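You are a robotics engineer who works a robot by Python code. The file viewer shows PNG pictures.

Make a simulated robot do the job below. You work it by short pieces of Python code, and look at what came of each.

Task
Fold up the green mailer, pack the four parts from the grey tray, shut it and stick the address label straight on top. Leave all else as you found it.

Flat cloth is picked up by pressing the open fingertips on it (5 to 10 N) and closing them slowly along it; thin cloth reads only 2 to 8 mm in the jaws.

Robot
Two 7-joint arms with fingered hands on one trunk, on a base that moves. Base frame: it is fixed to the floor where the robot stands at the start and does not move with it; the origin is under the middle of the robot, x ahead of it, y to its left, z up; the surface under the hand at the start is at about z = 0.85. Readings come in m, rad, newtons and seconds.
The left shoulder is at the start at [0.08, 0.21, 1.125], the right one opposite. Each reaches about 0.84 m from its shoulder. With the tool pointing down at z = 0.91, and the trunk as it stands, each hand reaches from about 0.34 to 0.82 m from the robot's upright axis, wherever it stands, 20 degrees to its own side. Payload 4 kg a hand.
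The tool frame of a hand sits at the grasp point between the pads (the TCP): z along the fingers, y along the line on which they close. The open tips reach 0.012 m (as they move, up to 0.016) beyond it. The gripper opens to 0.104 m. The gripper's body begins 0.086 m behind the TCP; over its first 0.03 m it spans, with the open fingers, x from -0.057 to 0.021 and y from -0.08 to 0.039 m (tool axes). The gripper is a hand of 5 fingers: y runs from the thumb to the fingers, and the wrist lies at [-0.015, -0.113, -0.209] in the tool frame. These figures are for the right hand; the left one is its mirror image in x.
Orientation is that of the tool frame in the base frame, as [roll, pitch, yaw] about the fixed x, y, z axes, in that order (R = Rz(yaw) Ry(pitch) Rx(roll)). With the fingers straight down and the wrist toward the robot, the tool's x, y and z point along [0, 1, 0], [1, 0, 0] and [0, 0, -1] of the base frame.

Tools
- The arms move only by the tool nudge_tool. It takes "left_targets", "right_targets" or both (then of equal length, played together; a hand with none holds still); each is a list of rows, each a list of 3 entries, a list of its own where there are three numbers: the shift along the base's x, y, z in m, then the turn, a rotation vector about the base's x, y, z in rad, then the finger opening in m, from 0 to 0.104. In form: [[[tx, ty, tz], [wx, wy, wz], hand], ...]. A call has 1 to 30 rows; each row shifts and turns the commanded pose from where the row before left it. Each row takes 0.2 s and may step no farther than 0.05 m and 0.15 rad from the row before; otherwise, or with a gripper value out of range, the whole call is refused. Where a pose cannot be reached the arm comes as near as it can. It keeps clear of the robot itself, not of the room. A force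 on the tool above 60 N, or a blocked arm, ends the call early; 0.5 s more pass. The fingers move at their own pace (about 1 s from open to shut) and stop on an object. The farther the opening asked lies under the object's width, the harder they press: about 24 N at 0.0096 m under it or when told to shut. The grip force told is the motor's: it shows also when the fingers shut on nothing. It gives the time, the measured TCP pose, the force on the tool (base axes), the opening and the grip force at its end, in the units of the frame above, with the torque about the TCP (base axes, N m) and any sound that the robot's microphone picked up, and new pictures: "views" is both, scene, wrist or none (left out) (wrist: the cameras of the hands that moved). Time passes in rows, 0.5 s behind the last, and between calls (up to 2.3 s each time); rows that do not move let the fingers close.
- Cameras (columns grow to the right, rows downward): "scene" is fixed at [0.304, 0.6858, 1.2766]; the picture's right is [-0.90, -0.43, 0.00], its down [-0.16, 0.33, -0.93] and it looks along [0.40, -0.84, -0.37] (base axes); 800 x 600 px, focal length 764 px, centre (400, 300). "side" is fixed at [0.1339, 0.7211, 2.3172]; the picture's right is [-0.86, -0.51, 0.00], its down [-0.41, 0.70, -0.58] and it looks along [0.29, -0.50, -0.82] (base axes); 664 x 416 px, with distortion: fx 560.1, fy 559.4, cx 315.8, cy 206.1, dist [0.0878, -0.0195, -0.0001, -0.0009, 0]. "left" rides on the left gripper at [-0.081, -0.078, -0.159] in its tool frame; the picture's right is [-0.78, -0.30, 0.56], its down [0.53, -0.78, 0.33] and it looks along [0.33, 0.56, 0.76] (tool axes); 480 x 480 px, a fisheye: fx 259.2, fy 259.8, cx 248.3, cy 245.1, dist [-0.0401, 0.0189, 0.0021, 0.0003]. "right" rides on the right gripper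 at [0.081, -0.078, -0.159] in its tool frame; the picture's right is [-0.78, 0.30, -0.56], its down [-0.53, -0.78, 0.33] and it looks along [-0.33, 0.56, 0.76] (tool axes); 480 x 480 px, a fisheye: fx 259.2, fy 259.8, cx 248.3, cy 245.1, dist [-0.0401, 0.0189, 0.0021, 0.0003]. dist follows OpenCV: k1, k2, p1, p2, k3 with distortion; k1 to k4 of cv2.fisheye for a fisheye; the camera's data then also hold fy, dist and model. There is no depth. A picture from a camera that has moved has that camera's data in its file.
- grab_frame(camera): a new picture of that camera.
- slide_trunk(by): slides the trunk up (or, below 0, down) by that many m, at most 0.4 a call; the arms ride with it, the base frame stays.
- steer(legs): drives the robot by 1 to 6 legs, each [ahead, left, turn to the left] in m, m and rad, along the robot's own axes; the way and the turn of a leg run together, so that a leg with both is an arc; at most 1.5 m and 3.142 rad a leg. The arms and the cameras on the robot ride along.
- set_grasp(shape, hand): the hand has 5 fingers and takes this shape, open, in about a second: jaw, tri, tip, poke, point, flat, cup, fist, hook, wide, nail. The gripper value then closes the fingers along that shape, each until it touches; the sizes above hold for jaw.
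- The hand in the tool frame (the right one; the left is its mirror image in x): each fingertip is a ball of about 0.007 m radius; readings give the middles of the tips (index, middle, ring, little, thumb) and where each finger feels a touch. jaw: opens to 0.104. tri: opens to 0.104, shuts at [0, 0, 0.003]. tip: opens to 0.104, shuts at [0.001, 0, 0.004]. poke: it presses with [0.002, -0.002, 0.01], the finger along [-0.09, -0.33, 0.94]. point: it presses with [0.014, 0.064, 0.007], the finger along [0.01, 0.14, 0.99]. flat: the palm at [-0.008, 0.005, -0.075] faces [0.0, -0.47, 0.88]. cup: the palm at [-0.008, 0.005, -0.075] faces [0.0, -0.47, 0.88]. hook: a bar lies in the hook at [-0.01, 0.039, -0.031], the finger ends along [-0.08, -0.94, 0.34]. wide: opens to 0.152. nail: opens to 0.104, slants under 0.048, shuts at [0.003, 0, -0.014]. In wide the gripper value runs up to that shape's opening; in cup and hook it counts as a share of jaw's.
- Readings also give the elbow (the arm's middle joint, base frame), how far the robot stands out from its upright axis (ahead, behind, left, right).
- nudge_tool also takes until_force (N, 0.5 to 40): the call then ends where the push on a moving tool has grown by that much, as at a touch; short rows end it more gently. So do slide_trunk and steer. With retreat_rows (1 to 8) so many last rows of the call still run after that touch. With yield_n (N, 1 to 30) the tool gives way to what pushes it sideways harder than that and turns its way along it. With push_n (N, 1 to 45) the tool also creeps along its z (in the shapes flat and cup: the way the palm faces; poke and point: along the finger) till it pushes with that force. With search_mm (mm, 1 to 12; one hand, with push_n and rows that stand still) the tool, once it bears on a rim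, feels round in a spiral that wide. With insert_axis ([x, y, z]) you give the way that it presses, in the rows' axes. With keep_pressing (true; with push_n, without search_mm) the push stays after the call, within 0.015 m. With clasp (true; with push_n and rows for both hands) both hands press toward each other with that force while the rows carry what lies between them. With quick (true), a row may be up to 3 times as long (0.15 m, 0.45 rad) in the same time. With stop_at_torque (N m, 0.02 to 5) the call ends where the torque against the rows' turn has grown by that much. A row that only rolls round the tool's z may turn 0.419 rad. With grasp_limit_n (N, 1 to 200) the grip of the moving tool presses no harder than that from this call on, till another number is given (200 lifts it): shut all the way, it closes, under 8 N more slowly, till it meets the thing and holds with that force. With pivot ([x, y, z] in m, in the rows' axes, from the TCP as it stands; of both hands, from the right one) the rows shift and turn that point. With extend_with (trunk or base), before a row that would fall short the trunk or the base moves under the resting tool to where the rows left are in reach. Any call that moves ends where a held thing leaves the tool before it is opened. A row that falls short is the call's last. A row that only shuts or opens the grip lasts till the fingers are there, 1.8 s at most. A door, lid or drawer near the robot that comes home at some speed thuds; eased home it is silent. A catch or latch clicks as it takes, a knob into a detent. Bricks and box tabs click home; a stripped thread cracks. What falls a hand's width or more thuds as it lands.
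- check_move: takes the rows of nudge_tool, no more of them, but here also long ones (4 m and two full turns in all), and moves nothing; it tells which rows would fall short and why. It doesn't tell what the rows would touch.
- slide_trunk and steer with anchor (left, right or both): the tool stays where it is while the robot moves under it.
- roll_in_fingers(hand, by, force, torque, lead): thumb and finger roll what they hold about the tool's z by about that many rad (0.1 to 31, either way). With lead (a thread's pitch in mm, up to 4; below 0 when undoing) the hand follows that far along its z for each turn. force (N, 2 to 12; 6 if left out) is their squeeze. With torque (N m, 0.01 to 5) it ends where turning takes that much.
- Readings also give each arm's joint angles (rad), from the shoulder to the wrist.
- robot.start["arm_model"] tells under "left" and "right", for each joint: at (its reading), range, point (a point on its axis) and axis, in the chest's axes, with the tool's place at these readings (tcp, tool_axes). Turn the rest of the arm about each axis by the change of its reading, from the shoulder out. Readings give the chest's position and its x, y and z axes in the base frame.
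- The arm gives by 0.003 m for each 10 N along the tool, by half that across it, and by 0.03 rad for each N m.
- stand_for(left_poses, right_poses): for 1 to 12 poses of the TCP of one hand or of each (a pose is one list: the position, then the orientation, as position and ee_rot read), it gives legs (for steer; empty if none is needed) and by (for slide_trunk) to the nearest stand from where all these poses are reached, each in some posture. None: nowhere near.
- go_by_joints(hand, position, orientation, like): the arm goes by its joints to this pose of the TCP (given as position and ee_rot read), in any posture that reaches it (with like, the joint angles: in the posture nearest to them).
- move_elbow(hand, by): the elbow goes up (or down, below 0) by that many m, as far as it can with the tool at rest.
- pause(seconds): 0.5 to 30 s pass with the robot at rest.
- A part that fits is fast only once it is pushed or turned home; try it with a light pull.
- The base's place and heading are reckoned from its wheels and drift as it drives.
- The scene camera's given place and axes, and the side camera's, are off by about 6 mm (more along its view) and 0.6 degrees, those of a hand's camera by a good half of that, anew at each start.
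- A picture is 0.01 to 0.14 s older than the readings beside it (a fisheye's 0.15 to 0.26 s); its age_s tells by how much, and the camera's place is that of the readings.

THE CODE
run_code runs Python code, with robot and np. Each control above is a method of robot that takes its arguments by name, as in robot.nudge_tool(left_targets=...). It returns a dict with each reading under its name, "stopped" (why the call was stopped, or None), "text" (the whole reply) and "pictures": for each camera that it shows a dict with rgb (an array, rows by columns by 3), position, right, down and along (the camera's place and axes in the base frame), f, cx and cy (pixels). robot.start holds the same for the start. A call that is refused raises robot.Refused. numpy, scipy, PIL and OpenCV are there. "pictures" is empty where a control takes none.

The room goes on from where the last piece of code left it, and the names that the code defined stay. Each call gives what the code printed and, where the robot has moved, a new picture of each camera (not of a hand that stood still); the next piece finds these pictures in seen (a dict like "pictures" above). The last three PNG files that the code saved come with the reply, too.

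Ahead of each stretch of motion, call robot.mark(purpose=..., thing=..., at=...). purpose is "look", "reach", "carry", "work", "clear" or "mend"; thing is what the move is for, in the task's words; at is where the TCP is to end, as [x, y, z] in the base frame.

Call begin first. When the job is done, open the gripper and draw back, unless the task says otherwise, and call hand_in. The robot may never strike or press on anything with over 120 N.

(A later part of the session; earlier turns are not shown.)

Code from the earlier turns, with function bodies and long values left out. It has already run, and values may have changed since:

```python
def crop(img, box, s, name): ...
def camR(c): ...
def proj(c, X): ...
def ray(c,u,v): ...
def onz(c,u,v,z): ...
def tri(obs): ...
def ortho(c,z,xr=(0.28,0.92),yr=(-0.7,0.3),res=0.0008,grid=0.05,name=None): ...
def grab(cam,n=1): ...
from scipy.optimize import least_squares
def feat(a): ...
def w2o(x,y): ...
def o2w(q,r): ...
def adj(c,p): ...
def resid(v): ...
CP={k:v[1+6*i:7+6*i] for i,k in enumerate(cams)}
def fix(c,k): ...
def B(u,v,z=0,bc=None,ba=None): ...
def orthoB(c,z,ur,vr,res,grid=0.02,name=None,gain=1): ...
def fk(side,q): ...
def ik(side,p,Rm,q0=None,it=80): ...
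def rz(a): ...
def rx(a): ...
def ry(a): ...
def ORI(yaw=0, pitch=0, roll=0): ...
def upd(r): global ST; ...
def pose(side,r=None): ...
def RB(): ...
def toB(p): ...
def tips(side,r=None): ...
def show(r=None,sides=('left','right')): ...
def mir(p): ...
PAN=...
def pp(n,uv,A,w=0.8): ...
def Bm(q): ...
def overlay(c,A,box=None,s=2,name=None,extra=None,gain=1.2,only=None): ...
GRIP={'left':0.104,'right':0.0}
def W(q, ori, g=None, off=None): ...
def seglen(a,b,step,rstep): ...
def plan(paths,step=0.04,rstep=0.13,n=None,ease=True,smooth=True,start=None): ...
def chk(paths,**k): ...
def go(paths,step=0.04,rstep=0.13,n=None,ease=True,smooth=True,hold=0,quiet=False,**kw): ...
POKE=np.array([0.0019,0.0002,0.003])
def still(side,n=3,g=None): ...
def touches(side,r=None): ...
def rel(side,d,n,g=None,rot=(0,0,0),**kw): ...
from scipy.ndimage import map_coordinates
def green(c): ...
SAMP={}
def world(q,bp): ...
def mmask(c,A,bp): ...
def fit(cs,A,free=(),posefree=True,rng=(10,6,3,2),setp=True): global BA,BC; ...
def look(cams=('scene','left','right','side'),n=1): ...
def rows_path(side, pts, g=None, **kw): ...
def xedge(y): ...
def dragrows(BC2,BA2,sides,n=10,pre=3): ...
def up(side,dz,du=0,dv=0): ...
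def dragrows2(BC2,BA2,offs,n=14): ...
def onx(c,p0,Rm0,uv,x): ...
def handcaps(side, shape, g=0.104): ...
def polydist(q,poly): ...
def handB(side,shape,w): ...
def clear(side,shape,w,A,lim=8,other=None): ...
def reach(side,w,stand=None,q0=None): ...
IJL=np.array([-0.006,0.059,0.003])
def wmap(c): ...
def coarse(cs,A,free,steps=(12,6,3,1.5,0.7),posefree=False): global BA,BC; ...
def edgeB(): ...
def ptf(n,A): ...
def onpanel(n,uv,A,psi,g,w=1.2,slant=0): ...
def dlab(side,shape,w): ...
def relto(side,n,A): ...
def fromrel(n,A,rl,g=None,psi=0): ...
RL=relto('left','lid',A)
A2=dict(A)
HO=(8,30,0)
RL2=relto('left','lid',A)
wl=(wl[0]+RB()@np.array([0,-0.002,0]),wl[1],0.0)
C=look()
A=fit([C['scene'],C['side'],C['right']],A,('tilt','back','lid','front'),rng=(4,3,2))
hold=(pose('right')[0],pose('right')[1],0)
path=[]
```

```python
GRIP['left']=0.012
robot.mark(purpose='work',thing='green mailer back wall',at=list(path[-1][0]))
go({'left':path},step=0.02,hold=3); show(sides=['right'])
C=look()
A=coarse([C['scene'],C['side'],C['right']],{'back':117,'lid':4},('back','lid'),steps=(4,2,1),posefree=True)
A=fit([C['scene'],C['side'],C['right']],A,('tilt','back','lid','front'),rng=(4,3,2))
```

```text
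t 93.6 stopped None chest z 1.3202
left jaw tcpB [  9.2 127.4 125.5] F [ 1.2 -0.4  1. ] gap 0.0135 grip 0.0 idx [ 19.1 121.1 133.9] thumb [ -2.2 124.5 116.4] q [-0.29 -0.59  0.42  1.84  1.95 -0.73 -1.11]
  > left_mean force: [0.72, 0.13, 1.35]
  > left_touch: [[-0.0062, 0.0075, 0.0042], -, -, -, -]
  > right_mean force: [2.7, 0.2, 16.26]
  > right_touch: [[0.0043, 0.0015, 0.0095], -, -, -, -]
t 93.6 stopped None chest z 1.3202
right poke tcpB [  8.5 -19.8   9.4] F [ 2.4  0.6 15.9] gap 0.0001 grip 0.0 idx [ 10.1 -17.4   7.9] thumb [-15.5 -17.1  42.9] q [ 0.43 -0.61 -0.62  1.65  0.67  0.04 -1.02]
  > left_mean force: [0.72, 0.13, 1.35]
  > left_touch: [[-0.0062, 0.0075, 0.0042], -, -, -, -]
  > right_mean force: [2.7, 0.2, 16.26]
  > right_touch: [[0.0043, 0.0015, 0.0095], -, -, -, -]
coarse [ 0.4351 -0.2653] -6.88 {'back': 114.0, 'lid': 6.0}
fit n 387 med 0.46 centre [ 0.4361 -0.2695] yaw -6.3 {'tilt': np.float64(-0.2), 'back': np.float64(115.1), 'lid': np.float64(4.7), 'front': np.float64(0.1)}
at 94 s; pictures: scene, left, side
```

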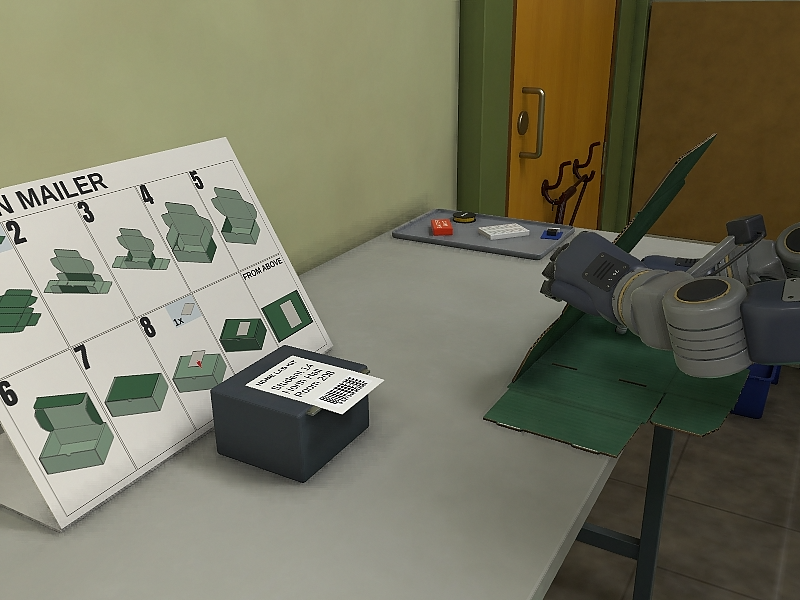

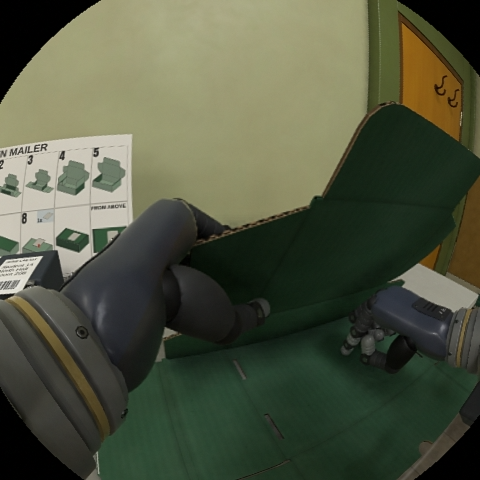

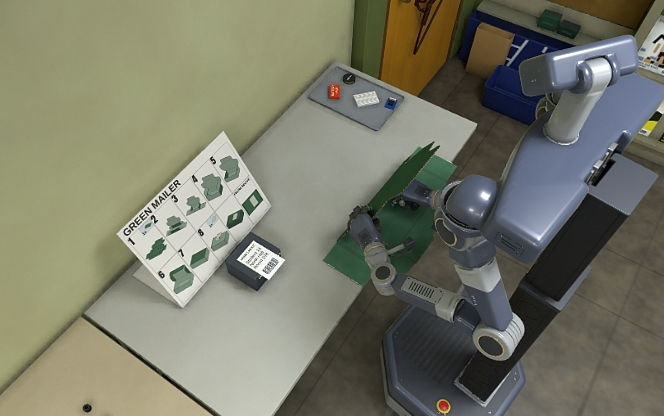

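```python
w=onpanel('lid',(222,140),{'back':93,'lid':0},32,0.104,w=0)
robot.mark(purpose='clear',thing='green mailer back wall',at=list(w[0]))
go({'left':[w]},n=6,hold=3)
C=look()
A=coarse([C['scene'],C['side'],C['right']],{'back':100,'lid':0},('back','lid'),steps=(8,4,2,1))
A=fit([C['scene'],C['side'],C['right']],A,('back','lid','dustL','tuck'),rng=(4,3,2))
```

```text
t 96.0 stopped None chest z 1.3187
left jaw tcpB [ 71.5 140.8 143.9] F [ 0.6  0.7 -0.6] gap 0.0952 grip 0.1 idx [122.4 132.9 149.1] thumb [ 12.3 140.1 140.5] q [-0.8  -0.3   1.03  1.84  1.27 -1.03  0.  ]
  > left_mean force: [0.62, 0.19, 0.07]
  > left_touch: [[-0.0124, 0.0305, -0.0533], -, -, -, -]
  > right_mean force: [1.56, 0.36, 18.21]
  > right_touch: [[0.0057, -0.0011, 0.0086], -, -, -, -]
coarse [ 0.4361 -0.2695] -6.3 {'back': 80.0, 'lid': 3.0}
fit n 304 med 0.26 centre [ 0.4352 -0.2692] yaw -6.33 {'back': np.float64(82.2), 'lid': np.float64(-0.7), 'dustL': np.float64(0.3), 'tuck': np.float64(6.8)}
at 98 s; pictures: scene, left, side
```

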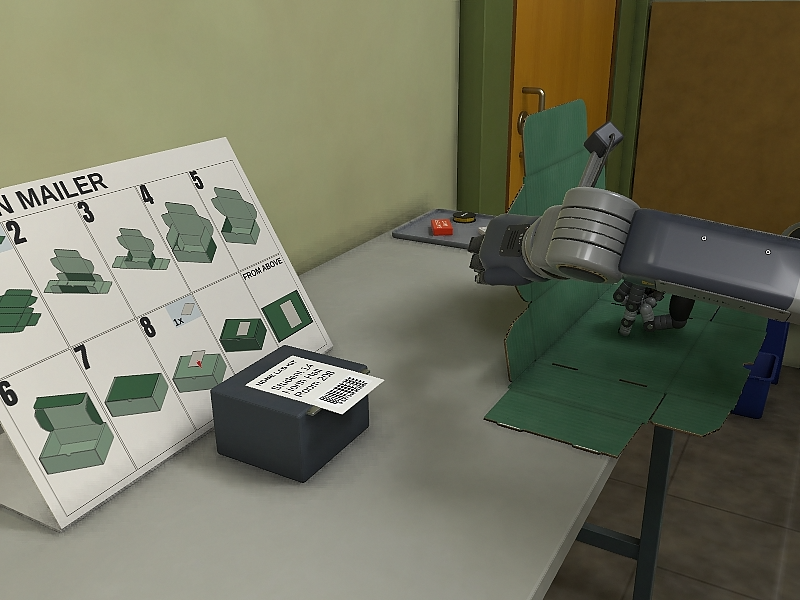

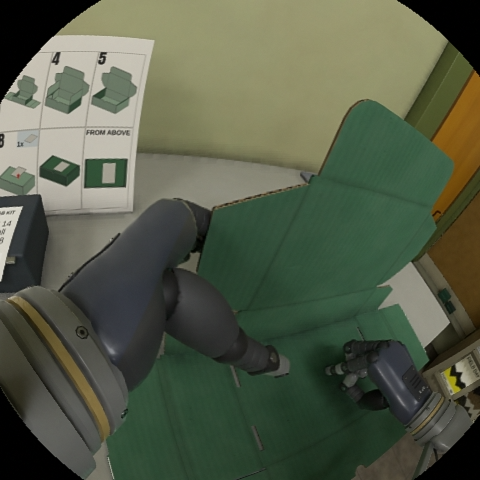

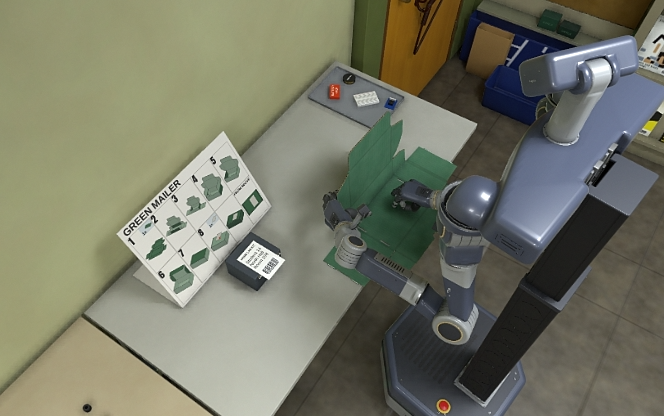

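```python
robot.mark(purpose='look',thing='green mailer back wall (spring-back)',at=list(pose('left')[0]+RB()@[0.03,0.004,-0.003]))
go({'left':[up('left',-3,30,4)]},n=4,hold=2)
C=look()
A=coarse([C['scene'],C['side'],C['right']],A,('back','lid'),steps=(8,4,2,1))
A=fit([C['scene'],C['side'],C['right']],A,('back','lid','dustL','tuck'),rng=(4,3,2))
```

```text
t 99.8 stopped None chest z 1.3203
left jaw tcpB [101.4 143.7 140.1] F [ 0.5 -0.9 -0.9] gap 0.095 grip 0.0 idx [160.8 139.2 146.5] thumb [ 41.  143.  136.8] q [-0.87 -0.09  1.25  1.74  1.15 -1.2  -0.07]
  > left_mean force: [0.11, 0.38, -0.44]
  > left_touch: [[-0.0146, 0.0342, -0.0483], -, -, -, -]
  > right_mean force: [-4.73, 1.82, 16.63]
  > right_touch: [[0.0033, 0.0014, 0.0087], -, -, -, -]
coarse [ 0.4352 -0.2692] -6.33 {'back': 73.2, 'lid': -2.7}
fit n 374 med 0.35 centre [ 0.4348 -0.2687] yaw -6.47 {'back': np.float64(70.5), 'lid': np.float64(2.8), 'dustL': np.float64(1.9), 'tuck': np.float64(-1.3)}
at 101 s; pictures: scene, left, side
```

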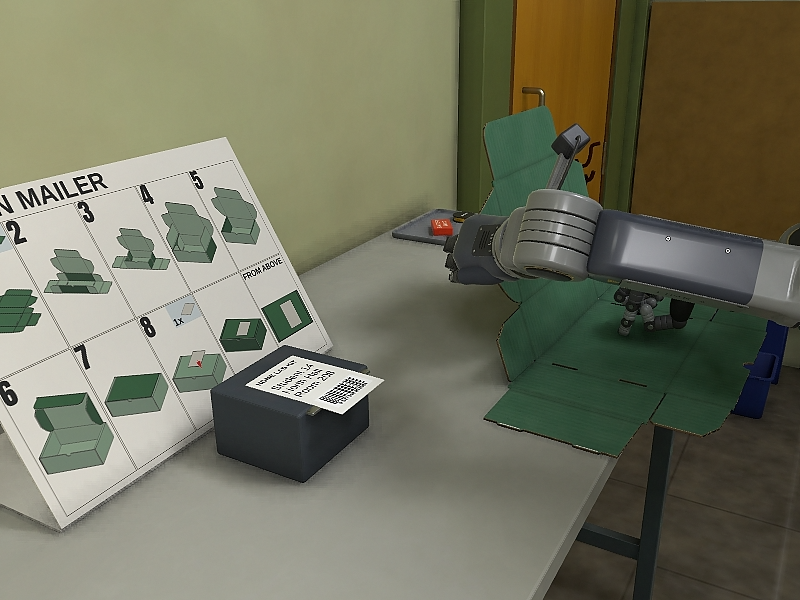

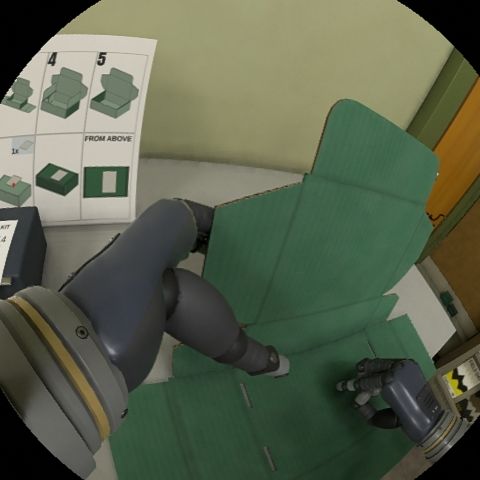

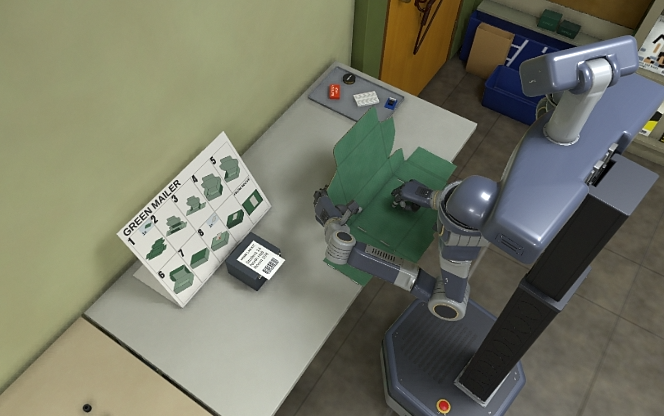

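```python
def dists(side,shape,w,A,names):
    Xw,X,Rr,Nn=handB(side,shape,w); best=(1e9,)
    for n in names:
        Rp,tp=ptf(n,A); q=(X-tp)@Rp; d=polydist(q,PAN[n][3])-Rr; j=d.argmin()
        if d[j]<best[0]: best=(d[j],n,Nn[j],np.round(q[j]))
    return best
def presspose(side,shape,n,uv,A,ori,off,g,names=None,sgn=-1,back=45):
    Rp,tp=ptf(n,A); nrm=Rp[:,2]*sgn; q=pp(n,[uv],A,1.2)[0]; names=names or [n]; s=back
    for _ in range(60):
        w=W(q+nrm*s,ori,g,off); b=dists(side,shape,w,A,names)
        if b[0]<0.4 or s<-10: break
        s-=max(0.3,min(b[0],10))
    return w,s,b
hold2=W((25,-245,9.5),(45,19,0),0,POKE); print(reach('right',hold2))
path=[]
for th,ori,uv in [(85,(-8,0,-58),(240,135)),(105,(-12,0,-52),(240,133)),(125,(-20,0,-45),(235,130)),(145,(-30,0,-32),(225,127)),(160,(-38,0,-20),(215,124)),(170,(-42,-3,-12),(210,122))]:
    a={'back':th,'lid':4}; w,s,b=presspose('left','jaw','lid',uv,a,ori,IJL,0.104,['lid','dustL'],back=25); path.append(w)
    print(th,round(s),b,np.round(toB(w[0])*1e3),reach('left',w),clear('left','jaw',w,a,lim=6,other=('right','poke',hold2)),'| hold:',clear('right','poke',hold2,a,lim=12))
chk({'left':path},step=0.02)
```

```text
e0.000 q[ 0.6  0.1  0.   1.4  1.  -1.5 -1.6]
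85 25 (np.float64(-0.8927397626788913), 'dustL', 'idx0', array([264., 181.,  -8.])) [ 54. 149. 158.] e0.000 q[-0.9  0.5  1.8  1.8  0.6 -1.9 -0.4] dustL:idx0 -1; dustL:idx1 5; | hold: innerR:idx1 -0; table:idx1 2;
105 13 (np.float64(0.11846426618421013), 'dustL', 'idx0', array([276., 182.,  -8.])) [-13. 151. 156.] e0.015 q[-1.1  0.5  2.1  2.   0.7 -2.  -0.5] dustL:idx0 0; dustL:mid1 2; dustL:ring1 2; dustL:idx1 3; dustL:mid0 4; dustL:lit1 5; dustL:ring0 6; | hold: innerR:idx1 -0; table:idx1 2;
125 15 (np.float64(0.1894813095766219), 'dustL', 'ring1', array([212., 154.,  -8.])) [-57. 156. 132.] e0.035 q[-1.3  0.4  2.3  2.1  0.6 -2.  -0.7] dustL:ring1 0; dustL:mid1 1; | hold: innerR:idx1 -0; table:idx1 2;
145 14 (np.float64(-8.881784197001252e-16), 'dustL', 'ring1', array([203., 153.,  -8.])) [-84. 162.  91.] e0.000 q[ 0.  -0.4  0.4  2.1  1.  -1.6 -0.6] dustL:ring1 -0; dustL:mid1 0; dustL:idx1 5; | hold: innerR:idx1 -0; table:idx1 2;
160 13 (np.float64(6.661338147750939e-14), 'dustL', 'mid1', array([204., 136.,  -8.])) [-89. 166.  56.] e0.000 q[-0.1 -0.5  0.4  2.1  0.9 -1.4 -0.8] dustL:mid1 0; dustL:ring1 1; dustL:idx1 4; | hold: innerR:idx1 -0; table:idx1 2;
170 12 (np.float64(8.881784197001252e-16), 'dustL', 'mid1', array([199., 134.,  -8.])) [-89. 166.  36.] e0.000 q[-0.2 -0.5  0.3  2.1  0.7 -1.3 -0.7] dustL:mid1 0; dustL:ring1 2; dustL:idx1 3; | hold: innerR:idx1 -0; table:idx1 2;
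17 rows: every row is in reach
left fingertips at the last pose, as now bent (base frame): [[0.395, -0.136, 0.882], [0.412, -0.131, 0.878], [0.425, -0.12, 0.877], [0.439, -0.106, 0.894], [0.326, -0.049, 0.889]]
at 104 s; pictures: scene, side
```

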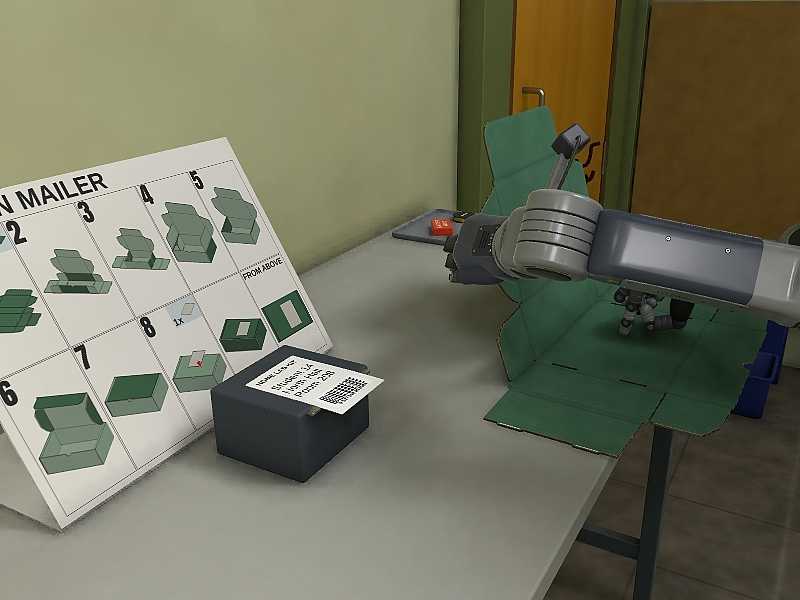

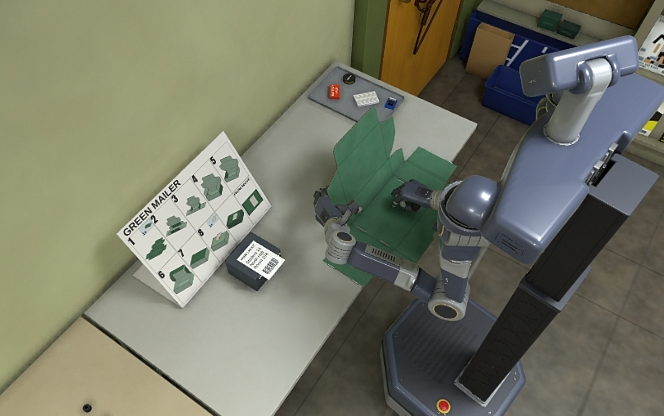

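```python
path=[]
for th,ori,uv in [(85,(-8,0,-58),(238,133)),(105,(-12,0,-52),(236,126)),(125,(-20,0,-45),(230,118)),(145,(-30,0,-32),(218,112)),(160,(-38,0,-20),(208,108)),(170,(-42,-3,-12),(203,106))]:
    a={'back':th,'lid':4}; w,s,b=presspose('left','jaw','lid',uv,a,ori,IJL,0.104,['lid','dustL'],back=30); path.append(w)
    print(th,round(s),b[1:],clear('left','jaw',w,a,lim=5))
pr=[up('right',18,-3),W((-5,-150,32),(28,22,0),0,POKE),W((22,-243,22),(45,19,0),0,POKE),W((25,-245,13),(45,19,0),0,POKE)]
for w in pr: print(clear('right','poke',w,A,lim=10))
robot.mark(purpose='reach',thing='green mailer (hold the right side panel)',at=list(hold2[0]))
go({'right':pr},step=0.035)
upd(robot.nudge_tool(right_targets=[[[0,0,-0.002],[0,0,0],0]]*2+[[[0,0,0],[0,0,0],0]]*3,push_n=14,keep_pressing=True,insert_axis=[0,0,-1])); show()
```

```text
85 27 ('dustL', 'idx0', array([265., 184.,  -8.])) dustL:idx0 0;
105 15 ('dustL', 'idx0', array([275., 180.,  -9.])) dustL:idx0 0; dustL:ring0 3; dustL:mid1 3; dustL:ring1 3; dustL:mid0 4; dustL:lit1 4; dustL:idx1 5;
125 15 ('dustL', 'ring1', array([207., 142.,  -8.])) dustL:ring1 0; dustL:mid1 1;
145 14 ('dustL', 'ring1', array([196., 138.,  -7.])) dustL:ring1 -0; dustL:mid1 0; lid:idx1 5; dustL:idx1 5;
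160 13 ('dustL', 'mid1', array([197., 120.,  -8.])) dustL:mid1 0; dustL:ring1 1; dustL:th1 2; lid:mid1 3; lid:idx1 4; dustL:th2 4; dustL:idx1 4;
170 12 ('dustL', 'mid1', array([192., 118.,  -7.])) dustL:mid1 -0; dustL:ring1 2; lid:mid1 2; lid:idx1 3; dustL:idx1 5;



innerR:idx1 3; table:idx1 5;
t 106.4 stopped None chest z 1.3185
right poke tcpB [  27.1 -248.1   11.1] F [-2.9  2.9 10.8] gap 0.0001 grip 0.1 idx [  26.6 -244.6    9.2] thumb [  11.6 -255.3   48.6] q [ 0.1   0.08  0.58  1.45  0.94 -1.54 -1.62]
  > right_touch: [[0.0052, 0.0044, 0.0109], -, -, -, -]
t 108.1 stopped None chest z 1.3182
left jaw tcpB [102.8 142.2 139.6] F [0.7 1.2 0.4] gap 0.0946 grip 0.1 idx [160.  136.3 146.8] thumb [ 42.3 141.3 136.3] q [-0.87 -0.08  1.25  1.74  1.14 -1.2  -0.06]
right poke tcpB [  27.1 -247.9   11.4] F [-2.8  2.4 12.4] gap 0.0001 grip 0.0 idx [  27.4 -245.1    8.8] thumb [  11.6 -255.    48.9] q [ 0.1   0.07  0.58  1.46  0.94 -1.54 -1.61]
  > left_mean force: [0.53, 0.04, -0.19]
  > right_mean force: [-2.8, 2.12, 15.91]
  > right_touch: [[0.0047, 0.0047, 0.0109], -, -, -, -]
at 108 s; pictures: scene, right, side
```

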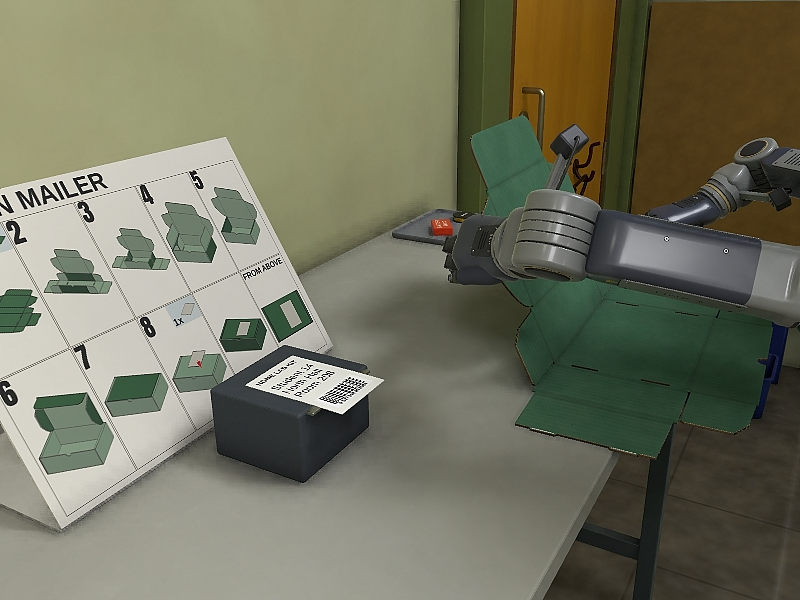

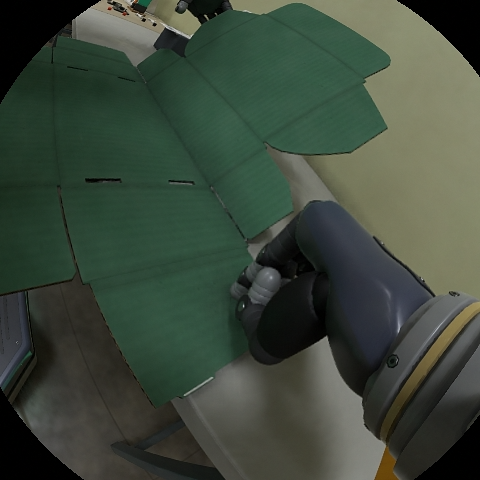

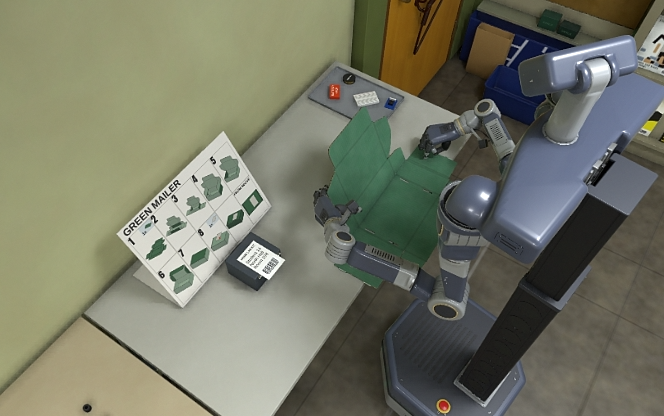

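```python
C=look()
A=coarse([C['scene'],C['side'],C['right']],{'back':60,'lid':0},('back','lid'),steps=(8,4,2,1),posefree=True)
A=fit([C['scene'],C['side'],C['right']],A,('back','lid','dustL','tuck','dustR','front','tilt'),rng=(6,4,3,2)); show(); print(edgeB())
overlay(C['scene'],A,(420,90,800,480),2,'a.png')
```

```text
coarse [ 0.4148 -0.2787] -1.88 {'back': 62.0, 'lid': 2.0}
fit n 369 med 0.29 centre [ 0.4151 -0.2783] yaw -1.89 {'back': np.float64(57.1), 'lid': np.float64(8.6), 'dustL': np.float64(5.4), 'tuck': np.float64(-0.9), 'dustR': np.float64(1.3), 'front': np.float64(0.3), 'tilt': np.float64(0.4)}
t 108.1 stopped None chest z 1.3182
left jaw tcpB [133.2 143.8 139.6] F [0.8 1.1 0.4] gap 0.0946 grip 0.1 idx [189.7 133.3 146.8] thumb [ 72.9 147.7 136.3] q [-0.87 -0.08  1.25  1.74  1.14 -1.2  -0.06]
right poke tcpB [  26.6 -239.1   11.4] F [-2.6  2.6 12.4] gap 0.0001 grip 0.0 idx [  27.1 -236.3    8.8] thumb [  10.6 -244.9   48.9] q [ 0.1   0.07  0.58  1.46  0.94 -1.54 -1.61]
  > left_mean force: [0.53, 0.04, -0.19]
  > right_mean force: [-2.8, 2.12, 15.91]
  > right_touch: [[0.0047, 0.0047, 0.0109], -, -, -, -]
(array([-39.3902,   0.    ,   0.    ]), array([0.0337, 0.9994, 0.    ]))
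at 111 s; pictures: a.png
```

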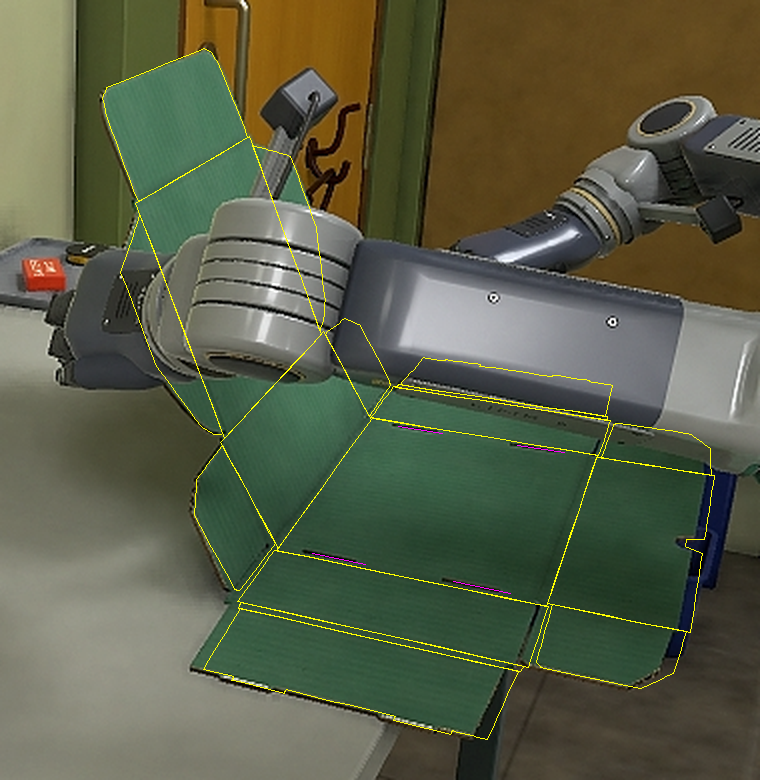

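```python
BC,BA=np.array([0.4185,-0.2765]),np.radians(-2.6)
A=fit([C['scene'],C['side'],C['right'],C['left']],{'back':62,'lid':3},('back','lid'),rng=(12,10,8,6,4,3,2))
A=fit([C['scene'],C['side'],C['right']],A,('back','lid','dustL','tuck','dustR','front'),rng=(4,3,2)); print(edgeB())
overlay(C['scene'],A,(420,90,800,480),2,'a.png'); overlay(C['right'],A,(0,0,400,420),2,'b.png')
```

```text
fit n 500 med 0.43 centre [ 0.4154 -0.2785] yaw -1.88 {'back': np.float64(61.3), 'lid': np.float64(3.4)}
fit n 372 med 0.27 centre [ 0.416  -0.2784] yaw -1.78 {'back': np.float64(58.6), 'lid': np.float64(7.4), 'dustL': np.float64(4.9), 'tuck': np.float64(-0.9), 'dustR': np.float64(1.4), 'front': np.float64(-0.2)}
(array([-40.324,   0.   ,   0.   ]), array([0.0355, 0.9994, 0.    ]))
at 111 s; pictures: a.png, b.png
```

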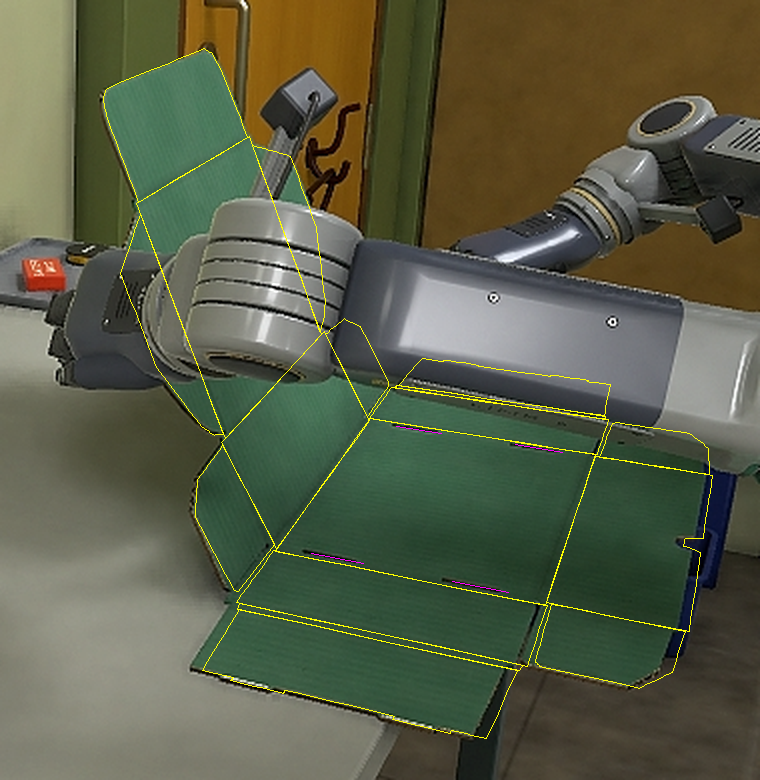

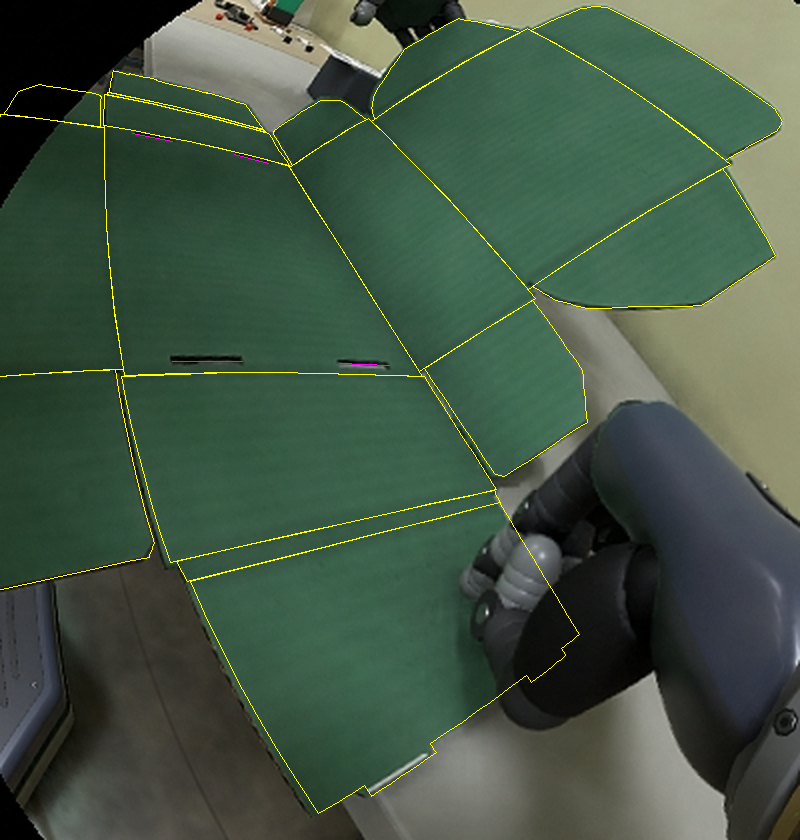

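```python
def fit(cs,A,free=(),posefree=True,rng=(10,6,3,2),setp=True,quiet=False):
    global BC,BA
    A=dict(A); x=np.r_[BC*1e3,np.degrees(BA),[A.get(f,0) for f in free]]; x0=x.copy(); G=[green(c) for c in cs]
    def un(x):
        a=dict(A); a.update(zip(free,map(float,x[3:]))); return np.r_[x[:2]*1e-3,np.radians(x[2])],a
    sm=lambda im,P_: map_coordinates(im,[P_[...,1],P_[...,0]],order=1,mode='nearest')
    for R_ in rng:
        bp,a=un(x); M=[]
        for c,g in zip(cs,G):
            m=mmask(c,a,bp).astype(np.float32); H,W_=m.shape
            for n,(L,T) in SAMP.items():
                if len(L)==0: continue
                p0=proj(c,world(pp(n,L,a,1.6),bp)); p1=proj(c,world(pp(n,L+T,a,1.6),bp)); t=p1-p0; t/=np.linalg.norm(t,axis=1)[:,None]+1e-9; nn=np.c_[t[:,1],-t[:,0]]
                o1,o2=sm(m,p0+2.5*nn),sm(m,p0-2.5*nn); ok=(np.abs(o1-o2)>0.8)&(p0[:,0]>3)&(p0[:,0]<W_-4)&(p0[:,1]>3)&(p0[:,1]<H-4)
                nn=nn*np.where(o1<o2,1,-1)[:,None]; ss=np.arange(-R_,R_+.01,0.25)
                Pq=p0[:,None]+ss[None,:,None]*nn[:,None]; d=sm(g,Pq-nn[:,None])-sm(g,Pq+nn[:,None]); j=d.argmax(1); ok&=(d.max(1)>0.06)&(j>0)&(j<len(ss)-1)
                tg=p0+ss[j][:,None]*nn
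                if ok.any(): M.append((c,n,L[ok],tg[ok],nn[ok]))
        def f(x):
            bp,a=un(x); r=[np.sum((proj(c,world(pp(n,L,a,1.6),bp))-tg)*nn,1) for c,n,L,tg,nn in M]
            return np.r_[np.concatenate(r),(x[:3]-x0[:3])*(0.01 if posefree else 100),(x[3:]-x0[3:])*0.05]
        s=least_squares(f,x,loss='soft_l1',f_scale=max(0.7,R_/4),diff_step=1e-5,max_nfev=15); x=s.x
    bp,a=un(x)
    if not quiet: print('fit n',len(s.fun),'med',round(float(np.median(np.abs(s.fun))),2),'centre',np.round(bp[:2],4),'yaw',round(x[2],2),{f:round(a[f],1) for f in free})
    if setp: BC,BA=bp[:2],bp[2]
    return a
for k in ['scene','side','right']: fit([C[k]],A,('back','lid'),rng=(10,8,5,3,2),setp=False)
A=fit([C['scene'],C['side'],C['right']],A,('back','lid','dustL','tuck','dustR','front'),rng=(10,8,5,3))
overlay(C['scene'],A,(420,90,800,480),2,'a.png')
```

```text
fit n 151 med 0.79 centre [ 0.4186 -0.28  ] yaw -2.6 {'back': 60.1, 'lid': 5.2}
fit n 185 med 0.23 centre [ 0.4197 -0.2776] yaw -2.31 {'back': 61.2, 'lid': 4.8}
fit n 220 med 0.27 centre [ 0.415  -0.2786] yaw -1.94 {'back': 59.9, 'lid': 5.5}
fit n 570 med 0.61 centre [ 0.4168 -0.2776] yaw -2.35 {'back': 60.0, 'lid': 5.4, 'dustL': 6.4, 'tuck': -0.2, 'dustR': -0.4, 'front': 1.9}
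at 111 s; pictures: a.png
```

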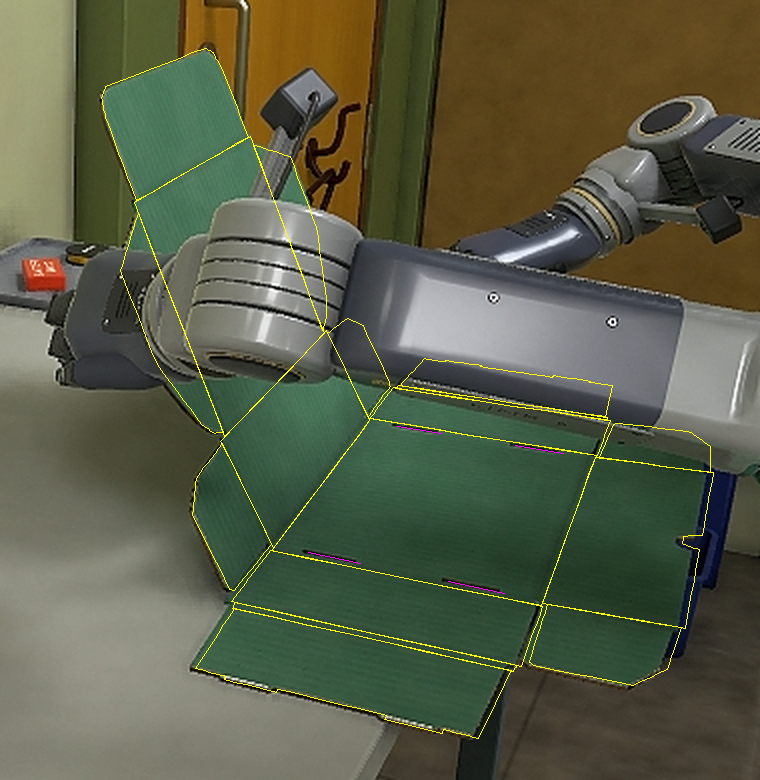

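```python
DRIFT={'scene':np.array([-0.003,0,0]),'side':np.array([-0.003,0,0])}
def fix(c,k):
    c=adj(c,CP[k])
    if k in DRIFT: c['position']=c['position']+DRIFT[k]
    return c
C=look(); A=fit([C['scene'],C['side'],C['right']],A,('back','lid'),rng=(6,4,3,2))
hold2=(pose('right')[0],pose('right')[1],0)
path=[]
for th,ori,uv in [(68,(-6,0,-58),(240,133)),(85,(-8,0,-58),(238,131)),(105,(-12,0,-52),(236,126)),(125,(-20,0,-45),(230,118)),(145,(-30,0,-32),(218,112)),(160,(-38,0,-20),(208,108)),(171,(-42,-3,-12),(203,106))]:
    a={'back':th,'lid':5}; w,s,b=presspose('left','jaw','lid',uv,a,ori,IJL,0.104,['lid','dustL'],back=45); path.append(w)
    print(th,round(s),b[1:3],'| hold:',clear('right','poke',hold2,a,lim=15))
r=chk({'left':path},step=0.022)
if r['text'].startswith('every'):
    robot.mark(purpose='work',thing='green mailer back wall (crease it flat)',at=list(path[-1][0]))
    go({'left':path},step=0.022,hold=3); show(sides=['right'])
    C=look(); A=fit([C['scene'],C['side'],C['right']],{'back':170,'lid':5},('back','lid'),rng=(8,6,4,3,2))
```

```text
fit n 539 med 0.49 centre [ 0.4166 -0.2797] yaw -2.23 {'back': 61.1, 'lid': 4.3}
68 36 ('dustL', 'idx0') | hold: innerR:idx1 -1; table:idx1 1;
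85 28 ('dustL', 'idx0') | hold: innerR:idx1 -1; table:idx1 1;
105 14 ('dustL', 'idx0') | hold: innerR:idx1 -1; table:idx1 1;
125 15 ('dustL', 'ring1') | hold: innerR:idx1 -1; table:idx1 1;
145 14 ('dustL', 'ring1') | hold: innerR:idx1 -1; table:idx1 1;
160 13 ('dustL', 'mid1') | hold: innerR:idx1 -1; table:idx1 1;
171 12 ('dustL', 'mid1') | hold: innerR:idx1 -1; table:idx1 1;
17 rows: every row is in reach
left fingertips at the last pose, as now bent (base frame): [[0.376, -0.17, 0.879], [0.388, -0.159, 0.875], [0.4, -0.146, 0.874], [0.412, -0.132, 0.891], [0.296, -0.083, 0.886]]
t 121.3 stopped None chest z 1.3194
left jaw tcpB [-80.  146.8  50.8] F [-6.7  5.9 33.6] gap 0.0931 grip 0.0 idx [-40.  102.6  51.6] thumb [-125.4  186.7   48.1] q [-0.69 -0.77  0.36  2.18  0.6  -0.82 -0.26]
  > left_mean force: [-4.86, 6.5, 34.37]
  > left_touch: [-, [0.0146, 0.0564, 0.0129], -, -, -]
  > right_mean force: [4.05, -0.68, 13.73]
  > right_touch: [[0.0028, 0.0084, 0.0114], -, -, -, -]
t 121.3 stopped None chest z 1.3194
right poke tcpB [  26.6 -239.2   11.1] F [ 5.   0.5 15.4] gap 0.0001 grip 0.1 idx [  31.  -234.9    8.7] thumb [  10.1 -245.    48.5] q [ 0.1   0.08  0.58  1.44  0.94 -1.52 -1.63]
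  > left_mean force: [-4.86, 6.5, 34.37]
  > left_touch: [-, [0.0146, 0.0564, 0.0129], -, -, -]
  > right_mean force: [4.05, -0.68, 13.73]
  > right_touch: [[0.0028, 0.0084, 0.0114], -, -, -, -]
fit n 438 med 0.28 centre [ 0.4015 -0.2807] yaw 2.8 {'back': 155.6, 'lid': 32.6}
at 123 s; pictures: scene, left, side
```

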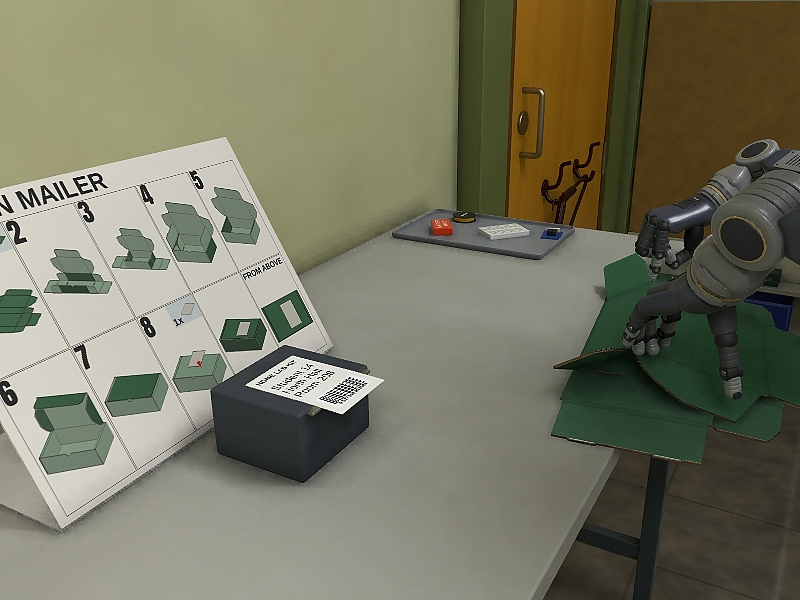

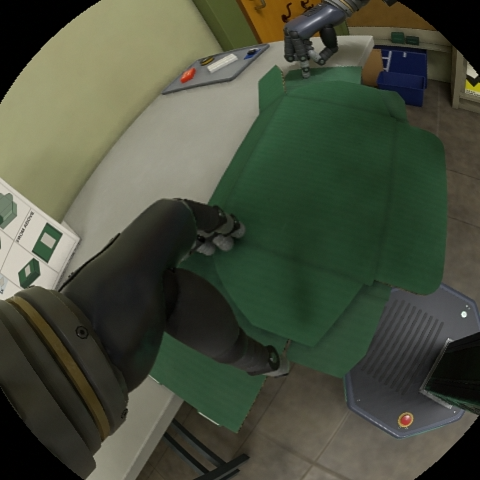

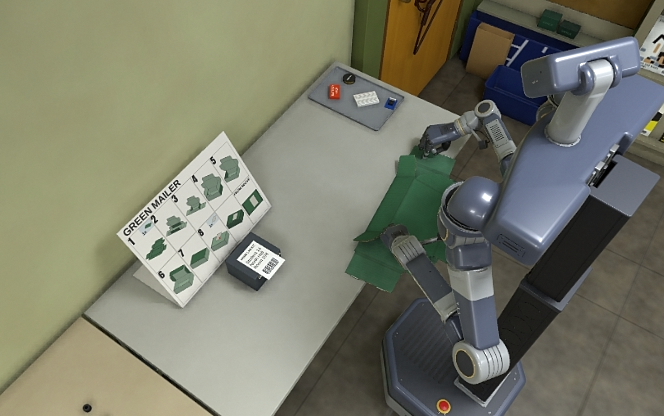

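```python
A=fit([C['scene'],C['side'],C['right'],C['left']],A,('back','lid','dustL','dustR','tuck','earBL','earBR','tilt','front'),rng=(8,6,4,3,2)); show(); touches('left'); print(edgeB())
overlay(C['scene'],None,(540,220,800,480),4,'a.png',gain=1.6); overlay(C['right'],None,(0,0,400,420),2.5,'b.png',gain=1.6); overlay(C['scene'],A,(540,220,800,480),3,'c.png',gain=1.6)
```

```text
fit n 707 med 0.49 centre [ 0.4015 -0.2798] yaw 2.78 {'back': 148.7, 'lid': 41.8, 'dustL': -0.0, 'dustR': 5.1, 'tuck': 15.2, 'earBL': -5.2, 'earBR': -21.9, 'tilt': 0.0, 'front': -8.0}
t 121.3 stopped None chest z 1.3194
left jaw tcpB [-51.8 152.6  50.8] F [-6.2  6.5 33.6] gap 0.0931 grip 0.0 idx [-15.9 105.1  51.6] thumb [-93.6 196.3  48.1] q [-0.69 -0.77  0.36  2.18  0.6  -0.82 -0.26]
right poke tcpB [  20.6 -241.2   11.1] F [ 5.   0.1 15.4] gap 0.0001 grip 0.1 idx [  25.4 -237.3    8.7] thumb [   3.7 -245.6   48.5] q [ 0.1   0.08  0.58  1.44  0.94 -1.52 -1.63]
  > left_mean force: [-4.86, 6.5, 34.37]
  > left_touch: [-, [0.0146, 0.0564, 0.0129], -, -, -]
  > right_mean force: [4.05, -0.68, 13.73]
  > right_touch: [[0.0028, 0.0084, 0.0114], -, -, -, -]
touch [None, [0.0146, 0.0564, 0.0129], None, None, None]
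touch in box mm [array([ -4.2, 119.4,  37.2])]
(array([-26.1529,   0.    ,   0.    ]), array([0.1148, 0.9934, 0.    ]))
at 123 s; pictures: a.png, b.png, c.png
```

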